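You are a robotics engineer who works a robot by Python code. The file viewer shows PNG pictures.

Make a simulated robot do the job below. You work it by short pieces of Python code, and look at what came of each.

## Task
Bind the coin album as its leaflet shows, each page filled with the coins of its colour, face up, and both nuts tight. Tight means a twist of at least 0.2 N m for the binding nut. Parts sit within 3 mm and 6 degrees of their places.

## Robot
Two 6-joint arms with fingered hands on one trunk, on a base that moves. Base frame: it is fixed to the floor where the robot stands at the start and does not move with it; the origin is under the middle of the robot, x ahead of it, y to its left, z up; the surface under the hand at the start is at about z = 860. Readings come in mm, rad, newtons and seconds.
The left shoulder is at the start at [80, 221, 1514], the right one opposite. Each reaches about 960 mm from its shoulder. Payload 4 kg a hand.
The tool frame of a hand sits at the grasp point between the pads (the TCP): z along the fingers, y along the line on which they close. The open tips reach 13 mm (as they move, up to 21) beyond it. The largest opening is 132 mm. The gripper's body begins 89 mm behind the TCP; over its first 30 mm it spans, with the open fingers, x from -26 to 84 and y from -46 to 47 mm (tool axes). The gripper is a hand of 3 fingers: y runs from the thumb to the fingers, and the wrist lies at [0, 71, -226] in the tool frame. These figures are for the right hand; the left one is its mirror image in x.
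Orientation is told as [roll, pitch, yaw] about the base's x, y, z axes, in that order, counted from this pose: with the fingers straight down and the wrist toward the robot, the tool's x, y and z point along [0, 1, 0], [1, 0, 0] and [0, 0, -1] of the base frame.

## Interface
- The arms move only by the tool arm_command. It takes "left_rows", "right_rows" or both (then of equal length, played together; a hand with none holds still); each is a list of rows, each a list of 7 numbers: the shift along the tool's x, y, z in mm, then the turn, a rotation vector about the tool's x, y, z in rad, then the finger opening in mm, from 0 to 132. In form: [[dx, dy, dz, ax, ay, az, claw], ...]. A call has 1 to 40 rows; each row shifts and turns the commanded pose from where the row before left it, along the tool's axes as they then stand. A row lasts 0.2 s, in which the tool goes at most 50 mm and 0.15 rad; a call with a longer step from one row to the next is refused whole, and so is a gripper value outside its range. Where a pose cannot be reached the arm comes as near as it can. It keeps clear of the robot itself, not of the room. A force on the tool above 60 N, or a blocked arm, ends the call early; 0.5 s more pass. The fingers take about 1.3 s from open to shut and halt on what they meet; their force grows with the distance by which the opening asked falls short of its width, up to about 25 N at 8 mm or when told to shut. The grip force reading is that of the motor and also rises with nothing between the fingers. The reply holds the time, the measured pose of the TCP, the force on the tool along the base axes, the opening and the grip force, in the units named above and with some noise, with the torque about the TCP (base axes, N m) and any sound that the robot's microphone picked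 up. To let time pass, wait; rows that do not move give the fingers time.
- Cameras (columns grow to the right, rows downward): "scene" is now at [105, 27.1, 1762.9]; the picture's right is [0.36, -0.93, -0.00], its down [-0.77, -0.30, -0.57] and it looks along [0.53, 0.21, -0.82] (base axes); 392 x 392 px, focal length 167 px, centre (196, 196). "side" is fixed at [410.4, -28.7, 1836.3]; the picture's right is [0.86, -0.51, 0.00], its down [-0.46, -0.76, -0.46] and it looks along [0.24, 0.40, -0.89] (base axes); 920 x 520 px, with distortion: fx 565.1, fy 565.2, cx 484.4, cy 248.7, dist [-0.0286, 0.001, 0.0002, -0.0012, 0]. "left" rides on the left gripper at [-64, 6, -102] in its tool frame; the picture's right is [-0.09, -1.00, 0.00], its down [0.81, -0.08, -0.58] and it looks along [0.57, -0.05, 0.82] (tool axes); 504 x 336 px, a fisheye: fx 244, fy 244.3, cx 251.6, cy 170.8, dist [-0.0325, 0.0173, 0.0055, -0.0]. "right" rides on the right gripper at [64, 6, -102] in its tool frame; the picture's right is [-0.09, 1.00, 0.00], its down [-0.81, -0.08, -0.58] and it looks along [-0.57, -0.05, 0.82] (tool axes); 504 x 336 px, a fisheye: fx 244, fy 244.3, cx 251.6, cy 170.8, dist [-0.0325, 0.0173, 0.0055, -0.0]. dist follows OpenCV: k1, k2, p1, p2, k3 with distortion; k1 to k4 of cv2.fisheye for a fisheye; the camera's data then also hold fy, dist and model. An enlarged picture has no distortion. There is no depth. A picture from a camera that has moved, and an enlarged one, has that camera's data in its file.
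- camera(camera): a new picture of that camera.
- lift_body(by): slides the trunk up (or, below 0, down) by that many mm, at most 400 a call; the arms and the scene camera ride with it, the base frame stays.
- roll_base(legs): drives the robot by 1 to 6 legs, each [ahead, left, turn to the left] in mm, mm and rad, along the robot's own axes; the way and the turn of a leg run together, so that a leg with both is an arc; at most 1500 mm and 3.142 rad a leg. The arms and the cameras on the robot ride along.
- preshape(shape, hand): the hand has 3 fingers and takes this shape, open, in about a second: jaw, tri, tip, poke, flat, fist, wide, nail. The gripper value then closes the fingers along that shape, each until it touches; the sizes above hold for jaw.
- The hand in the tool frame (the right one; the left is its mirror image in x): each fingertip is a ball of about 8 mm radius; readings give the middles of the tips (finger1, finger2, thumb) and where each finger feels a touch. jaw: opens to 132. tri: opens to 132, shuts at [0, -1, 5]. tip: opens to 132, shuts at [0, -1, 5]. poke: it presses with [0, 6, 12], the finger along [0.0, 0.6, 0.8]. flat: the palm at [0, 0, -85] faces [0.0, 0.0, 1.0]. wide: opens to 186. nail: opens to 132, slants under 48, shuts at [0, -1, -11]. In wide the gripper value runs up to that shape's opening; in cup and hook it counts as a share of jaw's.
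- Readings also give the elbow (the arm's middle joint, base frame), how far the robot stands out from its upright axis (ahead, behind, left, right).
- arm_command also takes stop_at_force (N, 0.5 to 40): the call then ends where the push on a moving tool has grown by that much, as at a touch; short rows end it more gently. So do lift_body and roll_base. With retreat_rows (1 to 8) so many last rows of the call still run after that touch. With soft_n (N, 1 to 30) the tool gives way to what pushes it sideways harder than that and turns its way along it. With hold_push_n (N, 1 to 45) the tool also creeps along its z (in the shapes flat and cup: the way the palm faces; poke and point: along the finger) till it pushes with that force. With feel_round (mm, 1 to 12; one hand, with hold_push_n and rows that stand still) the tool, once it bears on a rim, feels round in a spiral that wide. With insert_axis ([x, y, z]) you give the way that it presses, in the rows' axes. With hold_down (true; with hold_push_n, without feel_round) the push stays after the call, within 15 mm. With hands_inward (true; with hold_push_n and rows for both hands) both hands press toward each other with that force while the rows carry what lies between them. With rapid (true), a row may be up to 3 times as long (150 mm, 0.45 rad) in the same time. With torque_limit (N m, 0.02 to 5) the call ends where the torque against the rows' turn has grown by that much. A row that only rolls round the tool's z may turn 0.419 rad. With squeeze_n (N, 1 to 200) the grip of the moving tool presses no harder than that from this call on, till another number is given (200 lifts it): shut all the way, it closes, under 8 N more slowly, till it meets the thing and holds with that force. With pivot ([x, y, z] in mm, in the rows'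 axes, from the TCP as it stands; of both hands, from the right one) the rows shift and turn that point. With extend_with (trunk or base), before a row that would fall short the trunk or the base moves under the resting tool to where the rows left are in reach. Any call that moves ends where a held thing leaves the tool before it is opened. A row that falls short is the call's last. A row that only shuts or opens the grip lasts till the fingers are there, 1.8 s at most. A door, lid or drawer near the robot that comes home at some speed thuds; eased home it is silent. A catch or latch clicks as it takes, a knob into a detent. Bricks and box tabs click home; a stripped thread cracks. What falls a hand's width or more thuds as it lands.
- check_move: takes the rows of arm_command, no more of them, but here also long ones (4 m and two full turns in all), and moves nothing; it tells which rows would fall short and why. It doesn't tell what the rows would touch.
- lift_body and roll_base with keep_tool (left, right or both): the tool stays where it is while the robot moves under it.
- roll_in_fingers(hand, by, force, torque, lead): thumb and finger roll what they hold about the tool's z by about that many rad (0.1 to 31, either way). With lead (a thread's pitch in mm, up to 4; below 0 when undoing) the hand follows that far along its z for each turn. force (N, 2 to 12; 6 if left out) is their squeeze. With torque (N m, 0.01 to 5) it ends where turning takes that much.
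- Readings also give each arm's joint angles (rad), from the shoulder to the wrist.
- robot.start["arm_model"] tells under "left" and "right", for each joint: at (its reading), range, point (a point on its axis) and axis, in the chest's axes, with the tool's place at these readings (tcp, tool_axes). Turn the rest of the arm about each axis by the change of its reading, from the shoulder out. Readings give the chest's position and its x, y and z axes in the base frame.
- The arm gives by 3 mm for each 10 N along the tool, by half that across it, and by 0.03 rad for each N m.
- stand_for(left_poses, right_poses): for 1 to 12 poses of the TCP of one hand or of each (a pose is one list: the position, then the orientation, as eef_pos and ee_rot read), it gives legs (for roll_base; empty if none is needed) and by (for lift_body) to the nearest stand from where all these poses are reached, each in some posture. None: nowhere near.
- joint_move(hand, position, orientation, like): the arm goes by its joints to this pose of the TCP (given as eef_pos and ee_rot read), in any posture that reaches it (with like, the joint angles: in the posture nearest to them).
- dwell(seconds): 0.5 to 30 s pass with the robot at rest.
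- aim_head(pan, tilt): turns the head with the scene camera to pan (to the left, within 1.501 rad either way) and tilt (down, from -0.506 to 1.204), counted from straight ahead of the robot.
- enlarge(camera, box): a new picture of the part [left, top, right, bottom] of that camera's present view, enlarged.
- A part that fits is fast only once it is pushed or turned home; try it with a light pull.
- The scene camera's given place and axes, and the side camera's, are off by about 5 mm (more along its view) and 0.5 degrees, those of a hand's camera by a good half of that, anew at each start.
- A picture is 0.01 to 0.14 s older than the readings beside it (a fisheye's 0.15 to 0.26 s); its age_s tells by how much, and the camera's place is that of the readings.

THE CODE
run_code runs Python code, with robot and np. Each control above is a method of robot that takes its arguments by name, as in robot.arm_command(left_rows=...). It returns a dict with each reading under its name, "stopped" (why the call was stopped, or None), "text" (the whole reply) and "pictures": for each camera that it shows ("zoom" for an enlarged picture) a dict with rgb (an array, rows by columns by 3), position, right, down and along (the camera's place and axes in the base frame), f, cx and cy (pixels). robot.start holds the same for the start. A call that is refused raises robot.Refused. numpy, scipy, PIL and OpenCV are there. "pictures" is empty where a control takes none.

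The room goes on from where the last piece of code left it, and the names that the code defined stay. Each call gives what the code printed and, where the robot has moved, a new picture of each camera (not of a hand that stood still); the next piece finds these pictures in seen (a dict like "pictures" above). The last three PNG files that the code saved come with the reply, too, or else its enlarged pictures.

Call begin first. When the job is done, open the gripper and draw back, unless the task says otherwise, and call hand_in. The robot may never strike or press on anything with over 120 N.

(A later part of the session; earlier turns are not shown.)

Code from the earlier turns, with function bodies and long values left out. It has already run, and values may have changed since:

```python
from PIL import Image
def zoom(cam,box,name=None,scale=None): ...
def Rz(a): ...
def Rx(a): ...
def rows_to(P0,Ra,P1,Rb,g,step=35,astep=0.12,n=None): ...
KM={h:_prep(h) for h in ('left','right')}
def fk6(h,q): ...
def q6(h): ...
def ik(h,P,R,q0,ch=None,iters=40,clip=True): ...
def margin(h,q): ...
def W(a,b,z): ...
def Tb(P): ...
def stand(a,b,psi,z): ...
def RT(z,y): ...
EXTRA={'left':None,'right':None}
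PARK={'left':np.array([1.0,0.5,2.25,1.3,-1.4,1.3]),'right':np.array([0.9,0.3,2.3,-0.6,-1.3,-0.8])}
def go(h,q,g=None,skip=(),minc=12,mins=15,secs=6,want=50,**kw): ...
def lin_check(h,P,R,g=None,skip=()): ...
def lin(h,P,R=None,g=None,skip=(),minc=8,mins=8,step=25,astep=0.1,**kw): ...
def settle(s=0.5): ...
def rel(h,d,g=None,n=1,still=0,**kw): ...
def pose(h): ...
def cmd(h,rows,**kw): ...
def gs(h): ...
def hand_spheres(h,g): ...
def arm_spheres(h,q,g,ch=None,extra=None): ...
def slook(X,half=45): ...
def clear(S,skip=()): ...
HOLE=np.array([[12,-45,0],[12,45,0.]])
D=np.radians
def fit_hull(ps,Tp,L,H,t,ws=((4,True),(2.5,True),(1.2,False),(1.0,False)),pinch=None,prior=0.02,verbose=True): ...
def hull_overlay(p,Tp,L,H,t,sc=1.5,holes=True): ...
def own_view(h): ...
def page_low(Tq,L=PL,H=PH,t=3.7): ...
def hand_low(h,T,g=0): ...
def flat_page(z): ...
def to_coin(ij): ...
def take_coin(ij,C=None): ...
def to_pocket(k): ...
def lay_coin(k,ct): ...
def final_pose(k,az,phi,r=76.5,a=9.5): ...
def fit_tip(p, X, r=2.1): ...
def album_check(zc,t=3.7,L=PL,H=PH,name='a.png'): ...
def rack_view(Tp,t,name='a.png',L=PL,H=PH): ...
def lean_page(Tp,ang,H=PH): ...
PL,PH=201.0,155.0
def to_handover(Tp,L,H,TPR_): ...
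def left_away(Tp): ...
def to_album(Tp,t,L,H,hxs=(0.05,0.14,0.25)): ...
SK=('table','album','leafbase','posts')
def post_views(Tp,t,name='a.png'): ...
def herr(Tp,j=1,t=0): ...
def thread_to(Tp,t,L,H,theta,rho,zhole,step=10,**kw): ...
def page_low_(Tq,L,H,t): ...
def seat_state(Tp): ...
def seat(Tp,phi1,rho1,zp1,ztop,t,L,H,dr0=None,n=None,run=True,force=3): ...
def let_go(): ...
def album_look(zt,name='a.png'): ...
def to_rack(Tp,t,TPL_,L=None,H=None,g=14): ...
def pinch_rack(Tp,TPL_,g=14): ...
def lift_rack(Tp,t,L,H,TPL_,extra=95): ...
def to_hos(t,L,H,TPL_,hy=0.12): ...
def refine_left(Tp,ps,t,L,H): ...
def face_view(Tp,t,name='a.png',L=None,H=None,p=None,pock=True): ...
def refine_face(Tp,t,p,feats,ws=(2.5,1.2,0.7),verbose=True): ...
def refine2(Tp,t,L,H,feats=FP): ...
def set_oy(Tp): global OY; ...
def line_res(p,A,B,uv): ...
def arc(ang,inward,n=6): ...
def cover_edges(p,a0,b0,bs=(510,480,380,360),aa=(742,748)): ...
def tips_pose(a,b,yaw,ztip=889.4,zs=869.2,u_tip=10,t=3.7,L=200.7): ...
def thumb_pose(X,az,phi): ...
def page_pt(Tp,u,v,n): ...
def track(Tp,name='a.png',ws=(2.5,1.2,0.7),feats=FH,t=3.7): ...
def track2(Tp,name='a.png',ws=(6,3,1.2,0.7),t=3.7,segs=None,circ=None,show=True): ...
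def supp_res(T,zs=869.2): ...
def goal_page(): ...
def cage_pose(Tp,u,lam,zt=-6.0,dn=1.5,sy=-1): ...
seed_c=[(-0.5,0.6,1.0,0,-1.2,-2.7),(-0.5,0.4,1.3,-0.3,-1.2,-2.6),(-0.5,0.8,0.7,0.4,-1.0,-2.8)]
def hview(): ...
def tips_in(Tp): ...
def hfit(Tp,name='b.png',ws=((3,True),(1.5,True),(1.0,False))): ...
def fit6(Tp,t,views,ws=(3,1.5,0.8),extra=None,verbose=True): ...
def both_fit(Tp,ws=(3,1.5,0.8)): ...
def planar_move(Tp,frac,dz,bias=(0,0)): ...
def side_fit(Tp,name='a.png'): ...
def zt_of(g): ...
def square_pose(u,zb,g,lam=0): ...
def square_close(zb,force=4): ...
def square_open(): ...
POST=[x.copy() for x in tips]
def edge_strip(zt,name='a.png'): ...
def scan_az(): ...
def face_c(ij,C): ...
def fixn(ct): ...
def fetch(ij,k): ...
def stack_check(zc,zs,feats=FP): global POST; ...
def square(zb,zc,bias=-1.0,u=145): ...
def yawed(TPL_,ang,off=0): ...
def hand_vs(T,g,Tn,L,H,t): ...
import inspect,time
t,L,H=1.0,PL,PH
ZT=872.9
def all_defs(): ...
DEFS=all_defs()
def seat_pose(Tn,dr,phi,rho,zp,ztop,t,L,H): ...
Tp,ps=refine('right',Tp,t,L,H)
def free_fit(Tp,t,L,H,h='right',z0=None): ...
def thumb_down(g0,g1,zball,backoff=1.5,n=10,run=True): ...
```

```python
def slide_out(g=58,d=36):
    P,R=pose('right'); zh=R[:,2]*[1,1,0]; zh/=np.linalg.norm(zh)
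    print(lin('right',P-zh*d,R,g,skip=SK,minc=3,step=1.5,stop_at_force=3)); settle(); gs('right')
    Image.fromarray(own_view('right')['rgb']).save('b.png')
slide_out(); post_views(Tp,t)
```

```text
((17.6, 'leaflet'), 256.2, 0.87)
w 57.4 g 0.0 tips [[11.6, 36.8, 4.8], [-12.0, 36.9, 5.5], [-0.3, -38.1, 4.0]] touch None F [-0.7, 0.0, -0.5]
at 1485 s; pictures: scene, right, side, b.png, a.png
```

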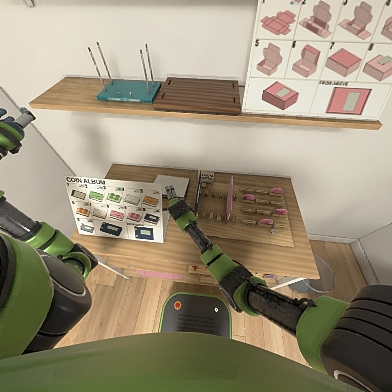

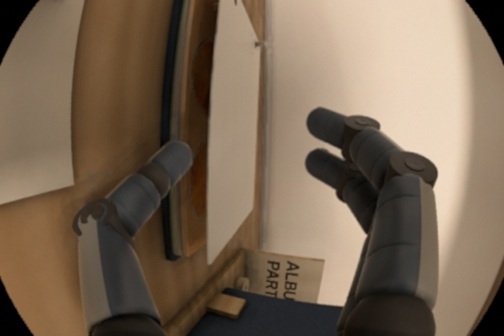

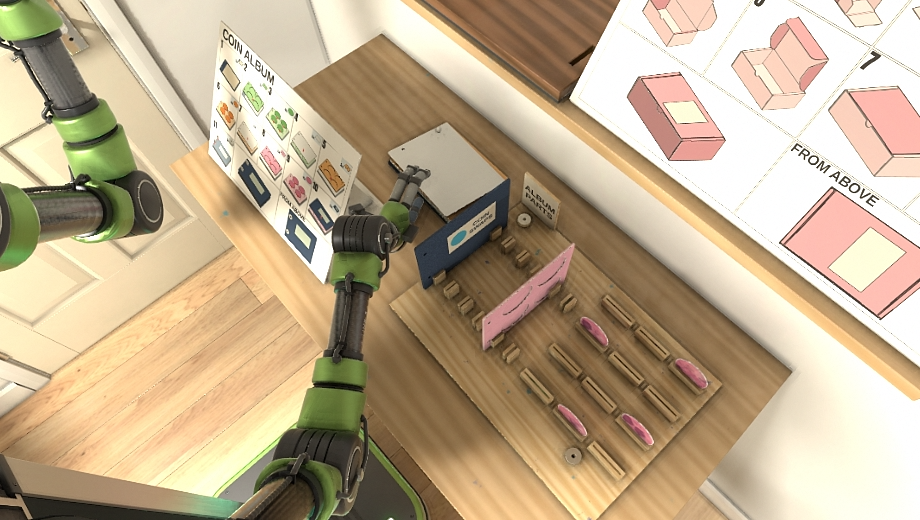

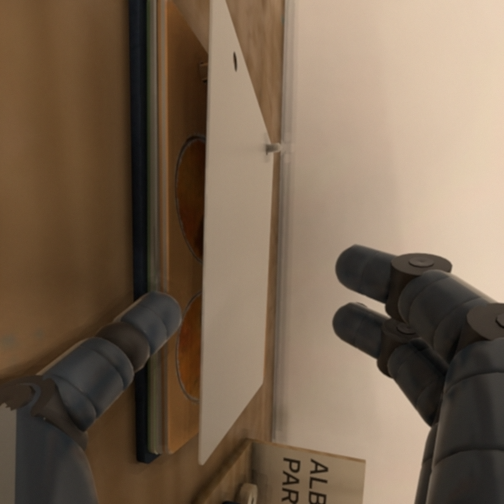

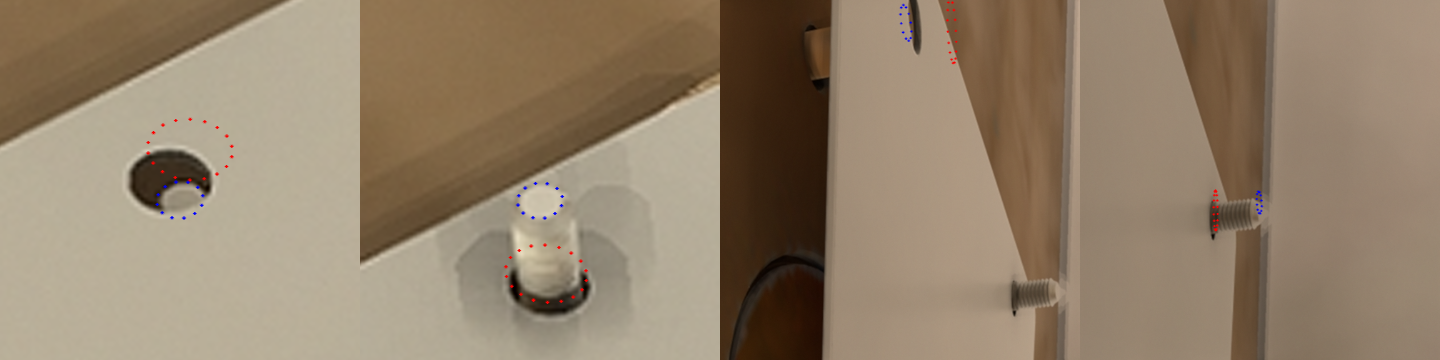

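```python
ps_=np.arcsin((890.2-873.4)/122.5); F_=flat_page(0); R_=Rz(-0.022)@F_[1]@Rx(-ps_); o_=POST[1]-R_@HOLE[1]; o_[2]=873.4-(R_@[0,PH/2,0])[2]; Tg=(o_,R_); print(page_low(Tg,L,H,t))
Tp,ps=free_fit(Tg,t,L,H); print(herr(Tp,1,t),herr(Tp,0,t),page_low(Tp,L,H,t))
Image.fromarray(hull_overlay(ps[0],Tp,L,H,t)).save('b.png'); Image.fromarray(hull_overlay(ps[1],Tp,L,H,t)).save('c.png'); post_views(Tp,t)
P,R=pose('right'); bl=P+R@[-0.3,-38.1,4.0]; print('ball in page',(bl-Tp[0])@Tp[1],Tb(bl))
```

```text
[894.2 872.9 872.9 894.2]
hull inliers [(85, 136), (104, 139)]
[ 1.476  1.725 11.085] [ 0.024 -1.154 -0.415] [893.9 874.1 875.3 895.1]
ball in page [134.946 -92.354 -12.566] [720.423 403.129 884.614]
at 1485 s; pictures: b.png, c.png, a.png
```

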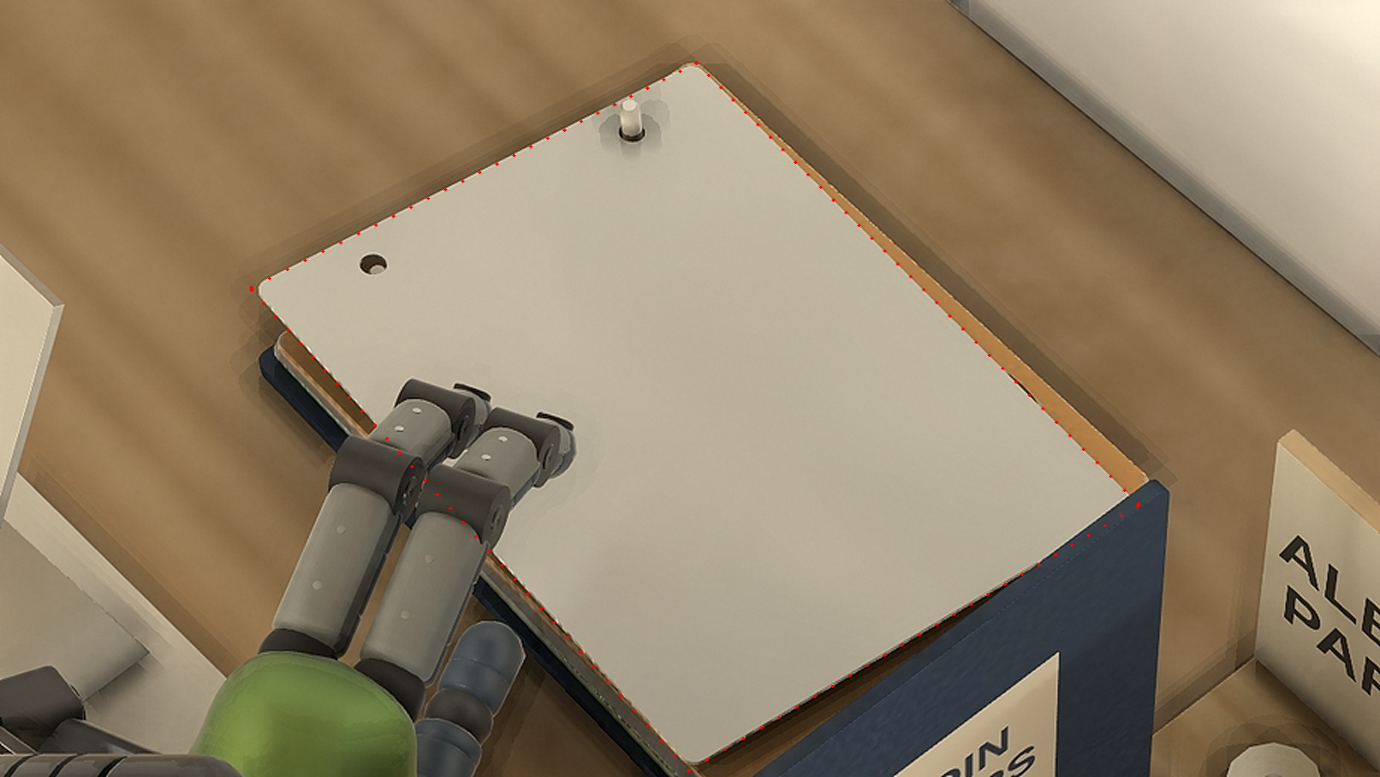

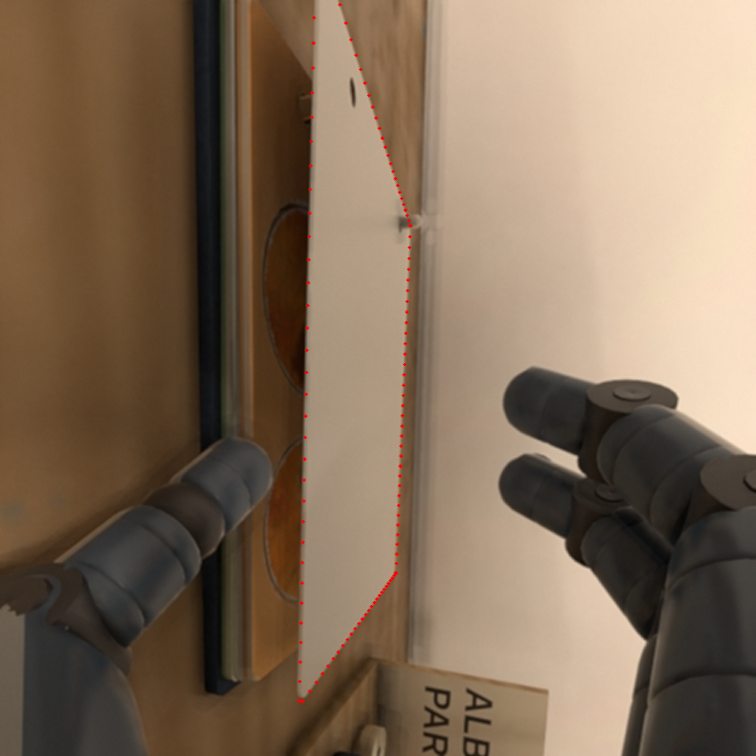

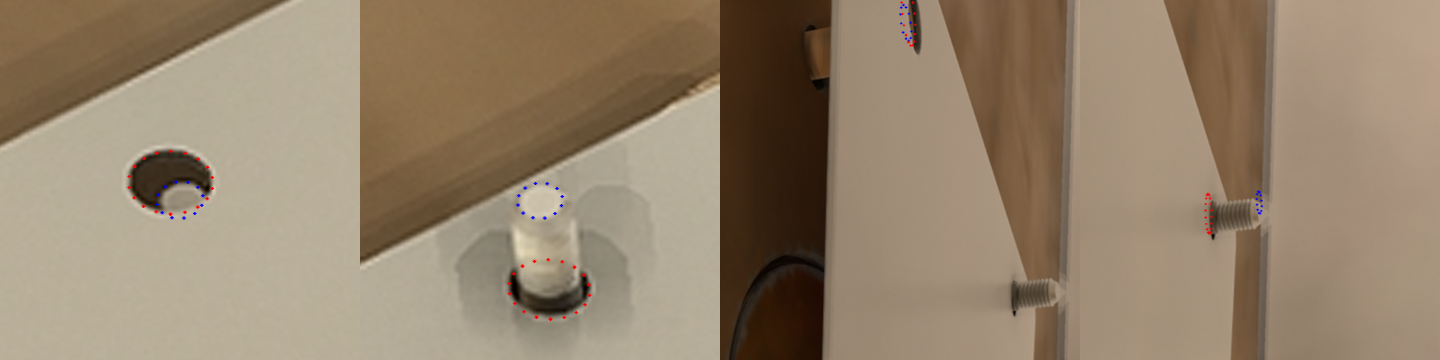

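```python
vh=Tp[1][:,1]*[1,1,0]; vh/=np.linalg.norm(vh); E_=Tp[0]+Tp[1]@[135,-H/2,0]; gap=(E_-bl)@vh-8; print(gap,E_[2])
rel('right',[0,0,E_[2]+0.8-bl[2]],n=4); settle()
P,R=pose('right'); bl=P+R@[-0.3,-38.1,4.0]; gap=(E_-bl)@vh-8; print(gap,Tb(bl))
rel('right',vh*(gap-2),n=5,stop_at_force=2); rel('right',vh*5.0,n=14,stop_at_force=2); settle(); gs('right')
Image.fromarray(own_view('right')['rgb']).save('b.png'); post_views(Tp,t)
```

```text
8.338165666882489 895.1791010178456
8.494942894713148 [720.291 403.425 895.955]
w 57.5 g 0.1 tips [[11.6, 36.8, 4.8], [-12.0, 36.9, 5.5], [-0.3, -38.1, 4.0]] touch [None, None, [-3.5, -39.8, 12.3]] F [-1.6, 0.2, 0.0]
at 1492 s; pictures: scene, right, side, b.png, a.png
```

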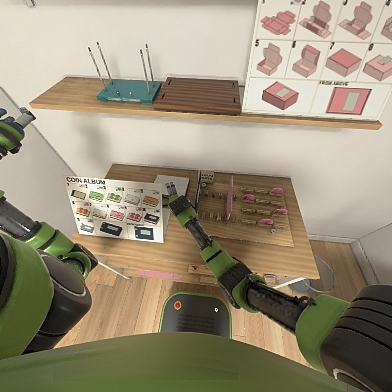

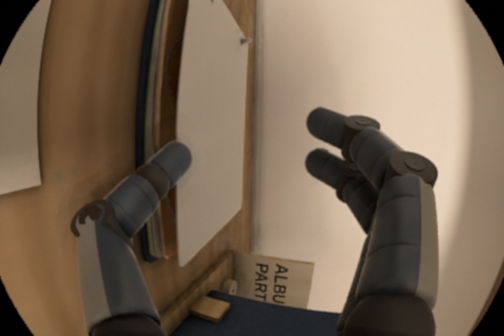

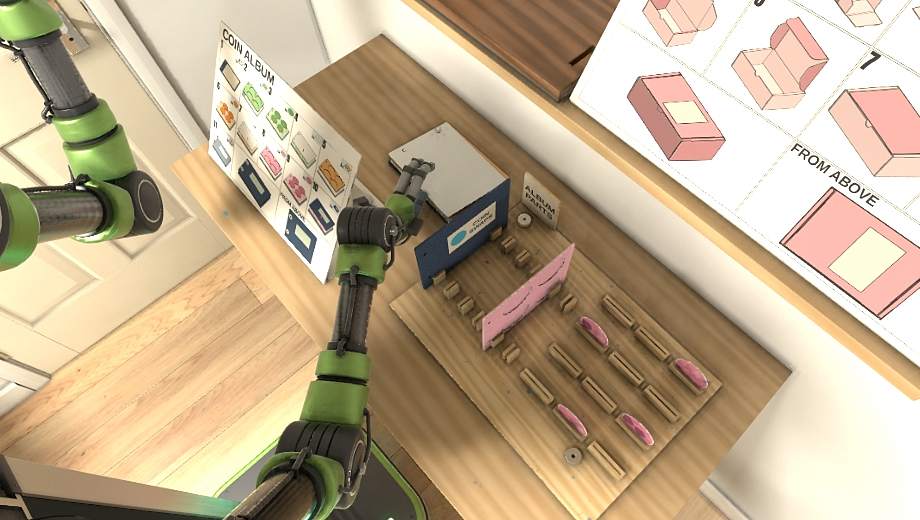

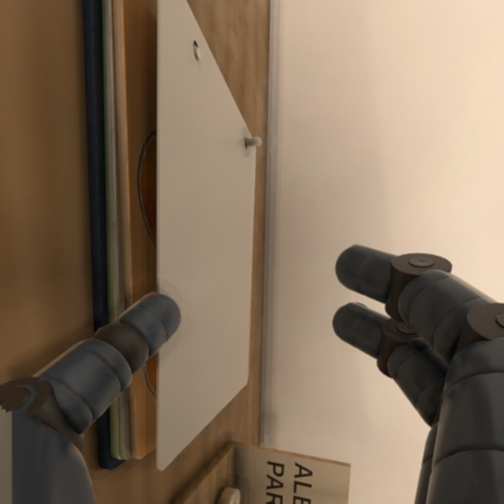

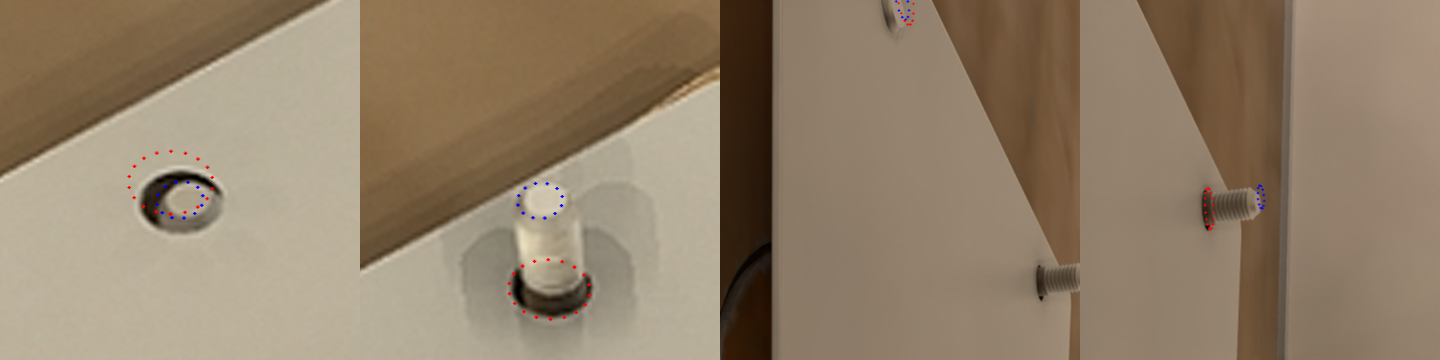

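```python
rel('right',-vh*1.0+[0,0,-4],n=8,stop_at_force=2); rel('right',-vh*3+[0,0,-2],n=6,stop_at_force=2); rel('right',-vh*6,n=3); settle(); gs('right')
Image.fromarray(own_view('right')['rgb']).save('b.png'); post_views(Tp,t)
```

```text
w 57.2 g 0.0 tips [[11.6, 36.8, 4.8], [-12.0, 36.9, 5.5], [-0.3, -38.1, 4.0]] touch None F [0.5, -0.6, -0.3]
at 1497 s; pictures: scene, right, side, b.png, a.png
```

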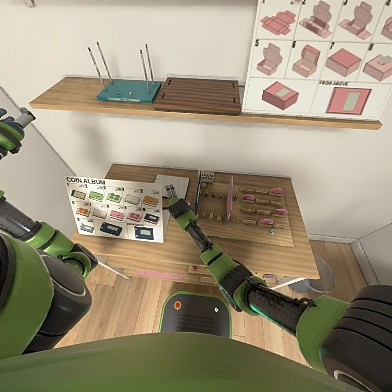

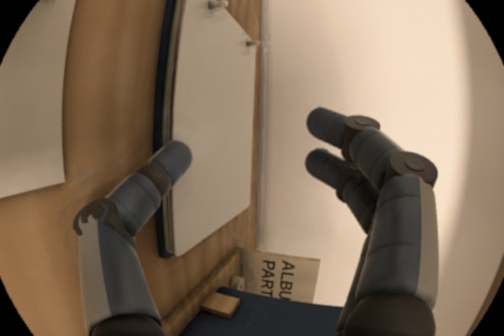

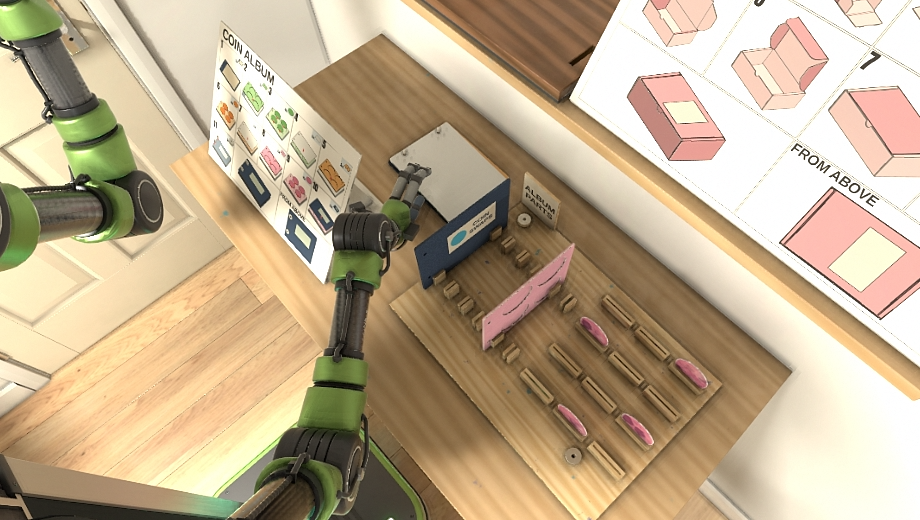

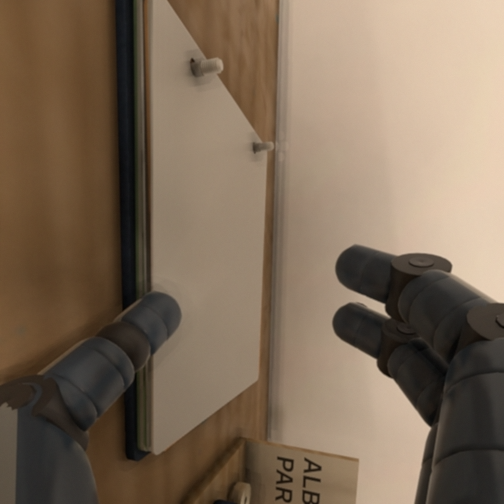

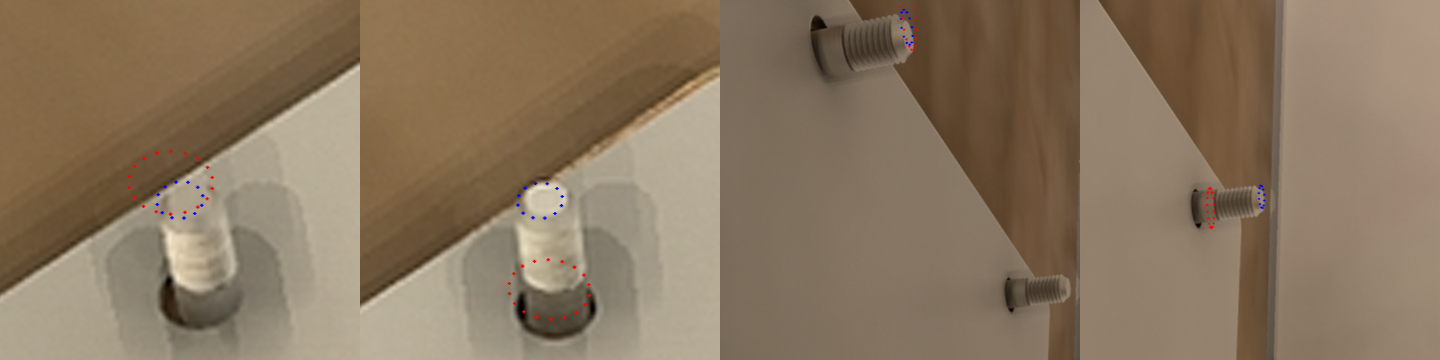

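```python
P,R=pose('right'); print(lin('right',P+W(30,-12,100),R,30,skip=SK))
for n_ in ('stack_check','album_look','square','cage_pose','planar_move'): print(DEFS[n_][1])
print(go('right',PARK['right'],30))
```

```text
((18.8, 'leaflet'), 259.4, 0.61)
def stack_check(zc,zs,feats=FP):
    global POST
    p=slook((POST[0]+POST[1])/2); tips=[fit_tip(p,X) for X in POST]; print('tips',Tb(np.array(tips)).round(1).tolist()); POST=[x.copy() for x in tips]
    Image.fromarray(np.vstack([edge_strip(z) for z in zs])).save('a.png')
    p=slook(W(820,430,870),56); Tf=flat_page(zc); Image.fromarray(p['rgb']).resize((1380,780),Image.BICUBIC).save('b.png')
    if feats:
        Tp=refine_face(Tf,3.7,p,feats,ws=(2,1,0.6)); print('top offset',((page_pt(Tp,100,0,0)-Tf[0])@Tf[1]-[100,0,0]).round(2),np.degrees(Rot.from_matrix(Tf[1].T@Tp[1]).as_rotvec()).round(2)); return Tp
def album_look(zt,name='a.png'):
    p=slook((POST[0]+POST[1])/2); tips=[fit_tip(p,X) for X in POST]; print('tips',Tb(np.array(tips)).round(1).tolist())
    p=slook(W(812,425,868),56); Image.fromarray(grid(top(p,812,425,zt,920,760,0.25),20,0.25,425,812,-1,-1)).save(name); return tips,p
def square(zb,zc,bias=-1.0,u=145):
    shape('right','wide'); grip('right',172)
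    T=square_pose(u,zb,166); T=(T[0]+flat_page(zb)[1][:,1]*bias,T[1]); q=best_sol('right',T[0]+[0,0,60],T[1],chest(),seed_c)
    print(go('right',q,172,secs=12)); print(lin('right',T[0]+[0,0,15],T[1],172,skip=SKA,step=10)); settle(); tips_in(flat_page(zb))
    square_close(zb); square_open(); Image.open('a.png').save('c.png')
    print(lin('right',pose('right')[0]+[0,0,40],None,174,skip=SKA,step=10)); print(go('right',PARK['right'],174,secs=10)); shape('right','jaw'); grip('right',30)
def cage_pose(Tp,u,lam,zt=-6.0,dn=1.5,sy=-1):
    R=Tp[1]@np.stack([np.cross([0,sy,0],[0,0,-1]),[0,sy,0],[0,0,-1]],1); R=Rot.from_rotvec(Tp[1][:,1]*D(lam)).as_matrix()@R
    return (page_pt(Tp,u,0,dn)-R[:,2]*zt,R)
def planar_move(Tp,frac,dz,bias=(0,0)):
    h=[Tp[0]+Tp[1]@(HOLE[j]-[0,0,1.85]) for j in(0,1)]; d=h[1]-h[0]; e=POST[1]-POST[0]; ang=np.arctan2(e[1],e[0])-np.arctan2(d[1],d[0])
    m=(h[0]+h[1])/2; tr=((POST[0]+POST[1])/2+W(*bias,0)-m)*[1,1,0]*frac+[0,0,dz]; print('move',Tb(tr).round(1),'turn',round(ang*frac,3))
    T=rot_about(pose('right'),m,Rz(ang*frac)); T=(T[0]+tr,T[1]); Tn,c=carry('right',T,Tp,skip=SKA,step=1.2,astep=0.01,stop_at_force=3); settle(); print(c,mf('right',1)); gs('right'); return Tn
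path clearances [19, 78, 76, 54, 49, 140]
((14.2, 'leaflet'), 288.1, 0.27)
at 1507 s; pictures: scene, right, side
```

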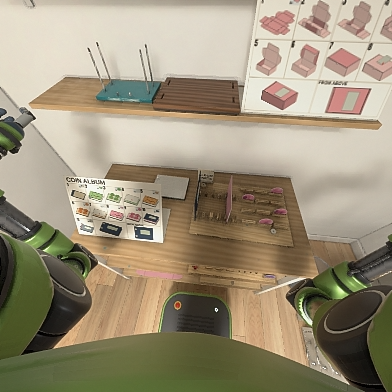

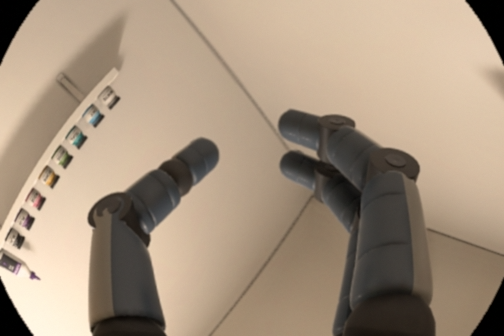

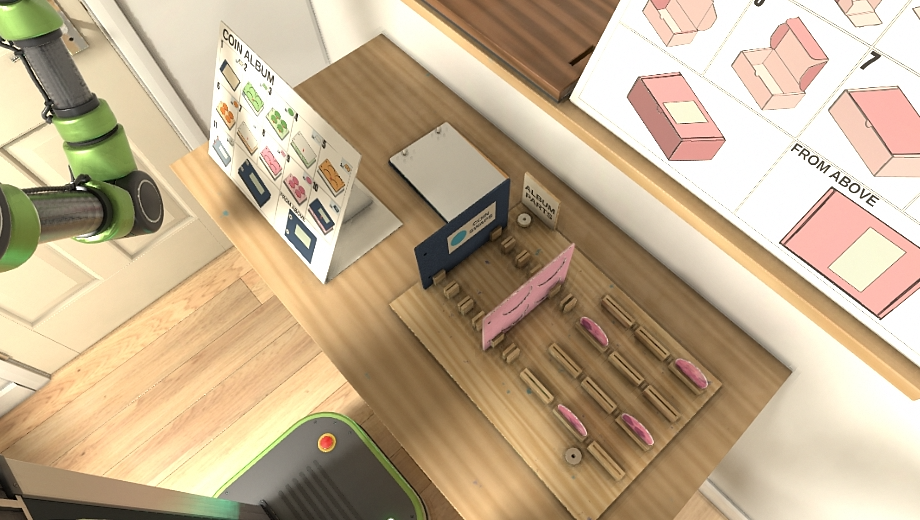

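```python
stack_check(873.4,(866,872),feats=None)
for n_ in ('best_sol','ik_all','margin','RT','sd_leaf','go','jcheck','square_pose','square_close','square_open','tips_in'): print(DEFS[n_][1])
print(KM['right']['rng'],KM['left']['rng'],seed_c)
```

```text
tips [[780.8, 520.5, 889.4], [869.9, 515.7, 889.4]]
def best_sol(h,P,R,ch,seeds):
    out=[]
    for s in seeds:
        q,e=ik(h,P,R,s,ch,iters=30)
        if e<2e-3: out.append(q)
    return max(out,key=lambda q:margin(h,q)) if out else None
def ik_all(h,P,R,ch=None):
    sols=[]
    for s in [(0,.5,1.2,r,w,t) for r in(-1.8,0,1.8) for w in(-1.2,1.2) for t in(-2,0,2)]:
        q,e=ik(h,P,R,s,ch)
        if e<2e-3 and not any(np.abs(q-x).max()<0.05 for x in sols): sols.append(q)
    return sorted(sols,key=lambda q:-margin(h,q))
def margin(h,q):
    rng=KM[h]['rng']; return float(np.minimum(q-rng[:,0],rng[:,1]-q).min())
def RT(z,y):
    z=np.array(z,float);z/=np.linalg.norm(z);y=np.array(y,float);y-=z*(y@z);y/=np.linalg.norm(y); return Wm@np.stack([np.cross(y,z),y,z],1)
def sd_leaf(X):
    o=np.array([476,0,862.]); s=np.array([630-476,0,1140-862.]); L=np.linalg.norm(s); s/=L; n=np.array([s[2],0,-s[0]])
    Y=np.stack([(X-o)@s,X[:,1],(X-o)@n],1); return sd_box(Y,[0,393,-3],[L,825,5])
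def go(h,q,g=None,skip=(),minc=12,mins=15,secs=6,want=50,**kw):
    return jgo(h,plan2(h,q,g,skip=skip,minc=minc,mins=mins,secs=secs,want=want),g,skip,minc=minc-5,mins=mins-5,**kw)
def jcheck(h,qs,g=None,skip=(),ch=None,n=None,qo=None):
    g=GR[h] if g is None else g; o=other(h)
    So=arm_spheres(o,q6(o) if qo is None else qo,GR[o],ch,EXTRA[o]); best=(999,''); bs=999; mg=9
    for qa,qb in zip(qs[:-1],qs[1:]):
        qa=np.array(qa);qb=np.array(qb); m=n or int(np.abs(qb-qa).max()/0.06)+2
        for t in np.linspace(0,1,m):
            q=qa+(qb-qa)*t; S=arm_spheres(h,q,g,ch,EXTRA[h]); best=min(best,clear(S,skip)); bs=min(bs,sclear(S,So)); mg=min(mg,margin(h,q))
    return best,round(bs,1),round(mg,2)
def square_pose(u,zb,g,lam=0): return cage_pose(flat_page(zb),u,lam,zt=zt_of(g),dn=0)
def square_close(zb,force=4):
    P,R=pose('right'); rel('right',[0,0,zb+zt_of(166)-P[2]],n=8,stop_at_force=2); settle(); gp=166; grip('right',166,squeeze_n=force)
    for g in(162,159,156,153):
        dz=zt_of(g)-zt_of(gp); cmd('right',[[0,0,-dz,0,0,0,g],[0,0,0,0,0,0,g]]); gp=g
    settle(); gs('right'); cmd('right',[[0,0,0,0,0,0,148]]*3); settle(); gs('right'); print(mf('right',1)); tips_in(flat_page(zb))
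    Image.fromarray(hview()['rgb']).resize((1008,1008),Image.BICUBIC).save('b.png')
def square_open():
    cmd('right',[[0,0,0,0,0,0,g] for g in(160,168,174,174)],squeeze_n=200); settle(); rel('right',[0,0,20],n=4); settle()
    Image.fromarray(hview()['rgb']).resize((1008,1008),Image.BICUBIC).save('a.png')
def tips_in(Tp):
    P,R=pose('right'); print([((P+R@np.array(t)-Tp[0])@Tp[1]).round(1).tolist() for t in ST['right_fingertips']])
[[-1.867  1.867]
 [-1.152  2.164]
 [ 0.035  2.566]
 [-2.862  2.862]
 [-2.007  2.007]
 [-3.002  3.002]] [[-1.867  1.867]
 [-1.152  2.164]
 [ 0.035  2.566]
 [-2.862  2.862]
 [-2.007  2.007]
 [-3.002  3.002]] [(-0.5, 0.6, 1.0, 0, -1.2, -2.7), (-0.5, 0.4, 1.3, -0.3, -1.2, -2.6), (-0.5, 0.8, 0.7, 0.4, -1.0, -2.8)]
at 1507 s; pictures: a.png, b.png
```

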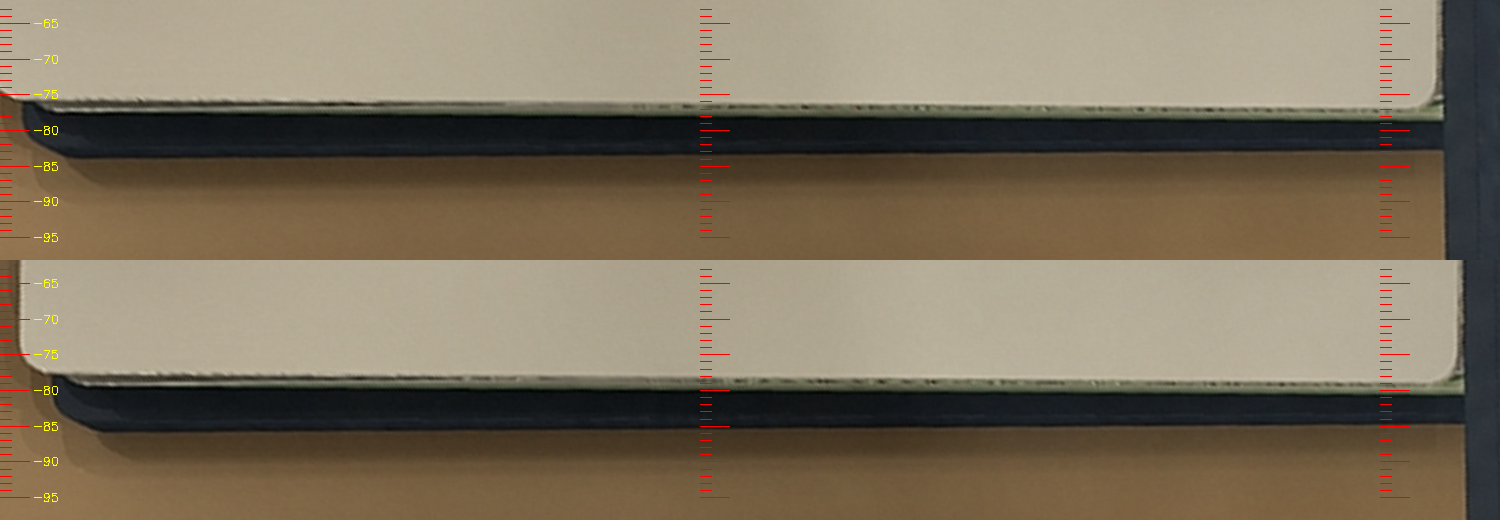

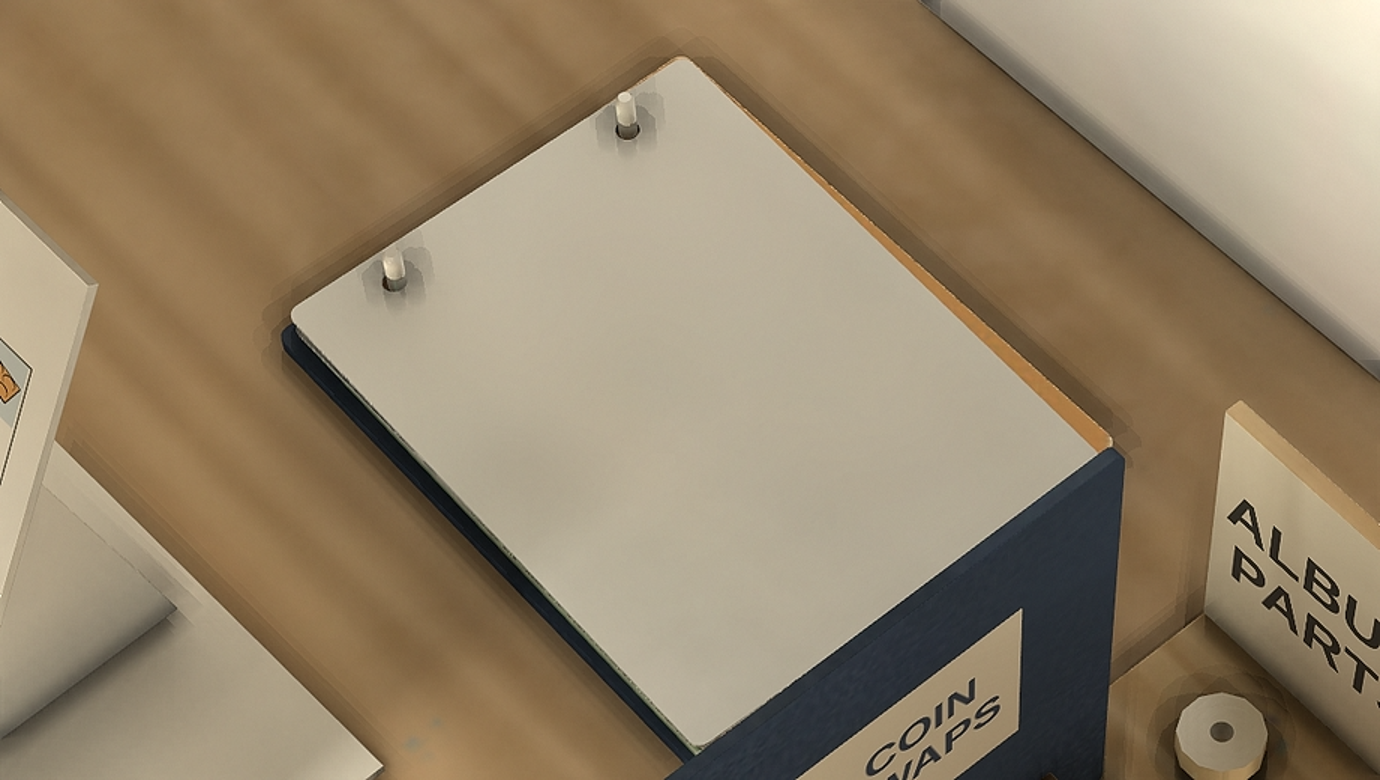

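```python
POST[0]=W(779.6,520.4,889.4)
import itertools
t0=time.time()
def vert_R(az): return RT([0,0,-1],[np.cos(D(az)),np.sin(D(az)),0])
def vseeds(h): 
    s=[(-0.3,0.6,0.9,0,-1.2,w6) for w6 in(-2.6,2.6)]+[(0,0.8,0.7,r_,-1.2,w6) for r_ in(-0.8,0.8) for w6 in(-2.3,2.3)]
    return s
def nut_scan(h,X,bs,zs,azs,psis=(0,),a0=108,skip=('album','posts','rack','table')):
    out=[]
    for b_,z_,psi in itertools.product(bs,zs,psis):
        ch=stand(a0,b_,psi,z_)
        for az in azs:
            R=vert_R(az); cs=[]
            for s in vseeds(h)[:2]:
                q,e=ik(h,X,R,s,ch,iters=25)
                if e<2e-3: cs.append((min(clear(arm_spheres(h,q,30,ch),skip)[0]/100,margin(h,q)),clear(arm_spheres(h,q,30,ch),skip),round(margin(h,q),2),b_,z_,psi,az,q.round(2)))
            if cs: out.append(max(cs,key=lambda c:c[0]))
    out.sort(key=lambda c:-c[0]); return out
for h,bs in(('right',(350,450,550,650,750)),('left',(50,150,250,350,450))):
    o_=nut_scan(h,W(869,516,898),bs,(1270,1330,1390,1450),(120,150,180,210,240))
    print(h,len(o_)); [print('  ',r) for r in o_[:7]]
print(time.time()-t0)
```

```text
right 54
   (-0.049, (-4.9, 'leaflet'), 0.32, 550, 1450, 0, 210, array([-0.24,  0.9 ,  0.4 ,  0.3 , -0.65,  2.68]))
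   (-0.066, (-6.6, 'leaflet'), 0.34, 550, 1450, 0, 180, array([-0.3 ,  0.91,  0.4 , -0.31, -0.65, -2.66]))
   (-0.076, (-7.6, 'leaflet'), 0.09, 450, 1390, 0, 210, array([-0.39,  1.08,  0.23,  0.15, -0.63,  2.91]))
   (-0.152, (-15.2, 'leaflet'), 0.49, 650, 1450, 0, 150, array([-0.2 ,  0.84,  0.53, -0.57, -0.89, -2.17]))
   (-0.264, (-26.4, 'leaflet'), 0.48, 650, 1450, 0, 210, array([-0.08,  0.77,  0.66,  0.38, -0.82,  2.53]))
   (-0.267, (-26.7, 'leaflet'), 0.62, 750, 1450, 0, 210, array([ 0.08,  0.77,  0.66,  0.49, -0.89,  2.34]))
   (-0.272, (-27.2, 'leaflet'), 0.63, 450, 1270, 0, 240, array([-0.34,  1.03,  0.69,  0.47, -1.19,  2.38]))
left 70
   (-0.16, (-16.0, 'leaflet'), 0.36, 450, 1450, 0, 150, array([-0.19,  0.83,  0.54,  0.32, -0.73,  2.64]))
   (-0.18100000000000002, (-18.1, 'leaflet'), 0.38, 150, 1450, 0, 210, array([ 0.18,  0.82,  0.56, -0.33, -0.74, -2.62]))
   (-0.21, (-21.0, 'leaflet'), 0.24, 450, 1450, 0, 180, array([-0.25,  0.82,  0.56, -0.24, -0.72, -2.77]))
   (-0.21899999999999997, (-21.9, 'leaflet'), 0.57, 350, 1450, 0, 210, array([-0.14,  0.8 ,  0.6 , -0.53, -0.9 , -2.24]))
   (-0.233, (-23.3, 'leaflet'), 0.58, 250, 1450, 0, 150, array([ 0.13,  0.79,  0.62,  0.52, -0.9 ,  2.27]))
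   (-0.23600000000000002, (-23.6, 'leaflet'), 0.21, 150, 1450, 0, 180, array([ 0.23,  0.81,  0.59,  0.23, -0.73,  2.79]))
   (-0.28300000000000003, (-28.3, 'leaflet'), 0.54, 350, 1450, 0, 150, array([-0.03,  0.76,  0.68,  0.42, -0.85,  2.47]))
4.07328987121582
at 1507 s; pictures: none, as the robot has not moved
```

```python
r=settle(); print(r['text']); print(robot.start['text'][:3000]); print(fk6('right',q6('right'))[2].round(0), fk6('right',np.zeros(6)))
```

```text
t: 1507.7
left_eef_pos: [437.8, 902.5, 1392.1]
left_ee_rot: [-1.538, 0.119, 2.238]
left_contact_force: [0.0, -0.7, -1.0]
left_mean force: [-0.11, -0.09, -0.07]
left_wrist_torque: [-0.02, -0.01, 0.03]
left_width: 29.7
left_gripper_force: 0.1
left_shape: jaw
left_fingertips: [[-12.0, 21.5, 5.9], [11.6, 22.8, 5.9], [0.6, -24.3, 3.8]]
left_joint angles: [0.997, 0.504, 0.0, 2.251, 1.297, -1.405, 1.311]
left_elbow: [158.7, 663.4, 1088.9]
right_eef_pos: [606.9, -375.2, 1327.9]
right_ee_rot: [-1.742, -0.478, 1.004]
right_contact_force: [-0.4, 0.7, 1.2]
right_mean force: [0.0, -0.18, -0.44]
right_wrist_torque: [-0.02, 0.02, 0.0]
right_width: 29.8
right_gripper_force: 0.1
right_shape: jaw
right_fingertips: [[12.2, 23.4, 4.1], [-12.4, 23.7, 5.4], [0.1, -24.5, 3.0]]
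right_joint angles: [0.901, 0.297, 0.0, 2.309, -0.604, -1.306, -0.796]
right_elbow: [302.3, -58.8, 1050.6]
trunk travel left (down, up): [-653.0, 187.0]
robot x, y, heading: [56.6, 228.9, 0.224]
stands out: [549.0, 290.0, 612.0, 744.0]
chest position: [59.8, 230.7, 1399.2]
chest axes: [[0.9741, 0.2262, -0.0017], [-0.2262, 0.9741, -0.0002], [0.0017, 0.0005, 1.0]]
head pan, tilt: [0.099, 0.951]
stops so far: 1
t: 0.0
left_eef_pos: [589.5, 92.3, 981.9]
left_ee_rot: [-0.135, -0.485, 0.035]
left_contact_force: [-0.5, -0.3, -0.4]
left_wrist_torque: [-0.01, 0.01, 0.02]
left_width: 132.0
left_gripper_force: 0.1
left_shape: jaw
left_fingertips: [[-12.2, 73.8, 4.7], [12.2, 74.2, 5.1], [-0.2, -75.6, 4.0]]
left_joint angles: [-0.215, 0.264, 0.0, 1.574, 0.169, -2.014, 0.232]
left_elbow: [211.0, 191.7, 1161.6]
right_eef_pos: [643.5, -49.4, 984.7]
right_ee_rot: [0.002, 0.001, 0.0]
right_contact_force: [-0.4, 0.2, 0.0]
right_wrist_torque: [0.02, -0.02, 0.01]
right_width: 132.0
right_gripper_force: 0.0
right_shape: jaw
right_fingertips: [[11.6, 73.9, 5.4], [-11.5, 74.0, 5.1], [0.5, -75.0, 3.9]]
right_joint angles: [-0.265, 0.949, 0.0, 0.398, 0.188, -2.019, 0.288]
right_elbow: [396.2, -132.7, 1325.5]
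trunk travel left (down, up): [-766.0, 74.0]
robot x, y, heading: [1.0, 1.6, 0.004]
stands out: [775.0, 290.0, 307.0, 308.0]
chest position: [5.1, 0.3, 1513.5]
chest axes: [[1.0, 0.0, -0.0033], [0.0, 1.0, -0.0003], [0.0033, 0.0003, 1.0]]
head pan, tilt: [0.368, 0.96]
[[  75. -221.  104.]
 [  75. -221.    0.]
 [ 167. -336. -347.]
 [ 222. -405. -272.]
 [ 295. -498.  -72.]
 [ 300. -567.  -84.]] (array([ 168.905, -220.981, -934.781]), array([[ 0.   ,  0.764,  0.645],
       [ 1.   , -0.   ,  0.   ],
       [ 0.   ,  0.645, -0.764]]), array([[  74.7  , -221.3  ,  103.9  ],
       [  75.02 , -221.191,    0.3  ],
       [ 114.177, -221.156, -374.531],
       [  76.555, -221.081, -484.113],
       [  77.364, -221.024, -716.743],
       [  77.56 , -220.999, -786.83 ]]), array([[ 0.003,  0.   , -1.   ],
       [ 0.   , -1.   , -0.   ],
       [ 0.   , -1.   , -0.   ],
       [ 0.003,  0.   , -1.   ],
       [-0.   , -1.   , -0.   ],
       [ 0.003,  0.   , -1.   ]]))
at 1508 s; pictures: scene, side
```

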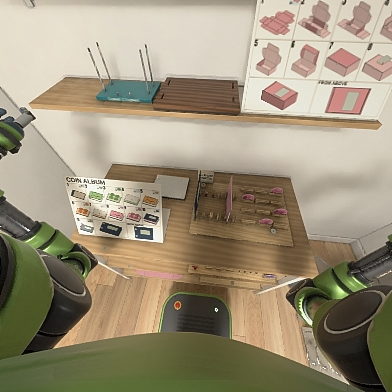

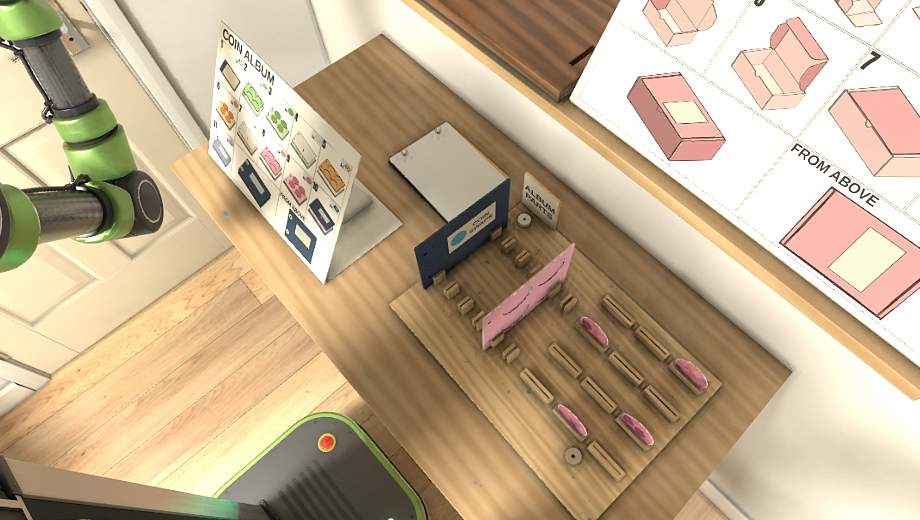

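```python
p1=zoom('side',[180,330,480,520]); p2=zoom('scene',[120,220,300,392])
Image.fromarray(p1['rgb']).save('a.png'); Image.fromarray(p2['rgb']).resize((980,int(980*p2['rgb'].shape[0]/p2['rgb'].shape[1])),Image.BICUBIC).save('b.png'); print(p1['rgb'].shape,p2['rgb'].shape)
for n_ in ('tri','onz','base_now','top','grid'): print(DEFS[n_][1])
```

```text
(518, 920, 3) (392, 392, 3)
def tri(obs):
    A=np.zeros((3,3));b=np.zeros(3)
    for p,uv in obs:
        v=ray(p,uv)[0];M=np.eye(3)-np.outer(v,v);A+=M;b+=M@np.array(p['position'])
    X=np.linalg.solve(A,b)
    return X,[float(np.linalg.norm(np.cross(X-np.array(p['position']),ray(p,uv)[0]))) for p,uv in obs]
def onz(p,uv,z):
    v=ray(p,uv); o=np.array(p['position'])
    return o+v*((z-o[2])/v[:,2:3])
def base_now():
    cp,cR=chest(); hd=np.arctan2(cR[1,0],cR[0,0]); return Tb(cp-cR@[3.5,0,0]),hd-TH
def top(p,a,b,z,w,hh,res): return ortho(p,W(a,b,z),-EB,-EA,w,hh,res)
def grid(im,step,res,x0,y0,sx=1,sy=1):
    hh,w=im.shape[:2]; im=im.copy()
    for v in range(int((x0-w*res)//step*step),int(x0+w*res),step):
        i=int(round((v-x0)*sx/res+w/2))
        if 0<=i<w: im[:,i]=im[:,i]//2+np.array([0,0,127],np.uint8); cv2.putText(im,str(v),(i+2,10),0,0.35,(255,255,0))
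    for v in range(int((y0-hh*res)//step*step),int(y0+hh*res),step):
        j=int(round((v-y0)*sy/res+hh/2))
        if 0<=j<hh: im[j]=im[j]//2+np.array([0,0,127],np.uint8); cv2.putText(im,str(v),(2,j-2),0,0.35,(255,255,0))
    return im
at 1508 s; pictures: a.png, b.png
```

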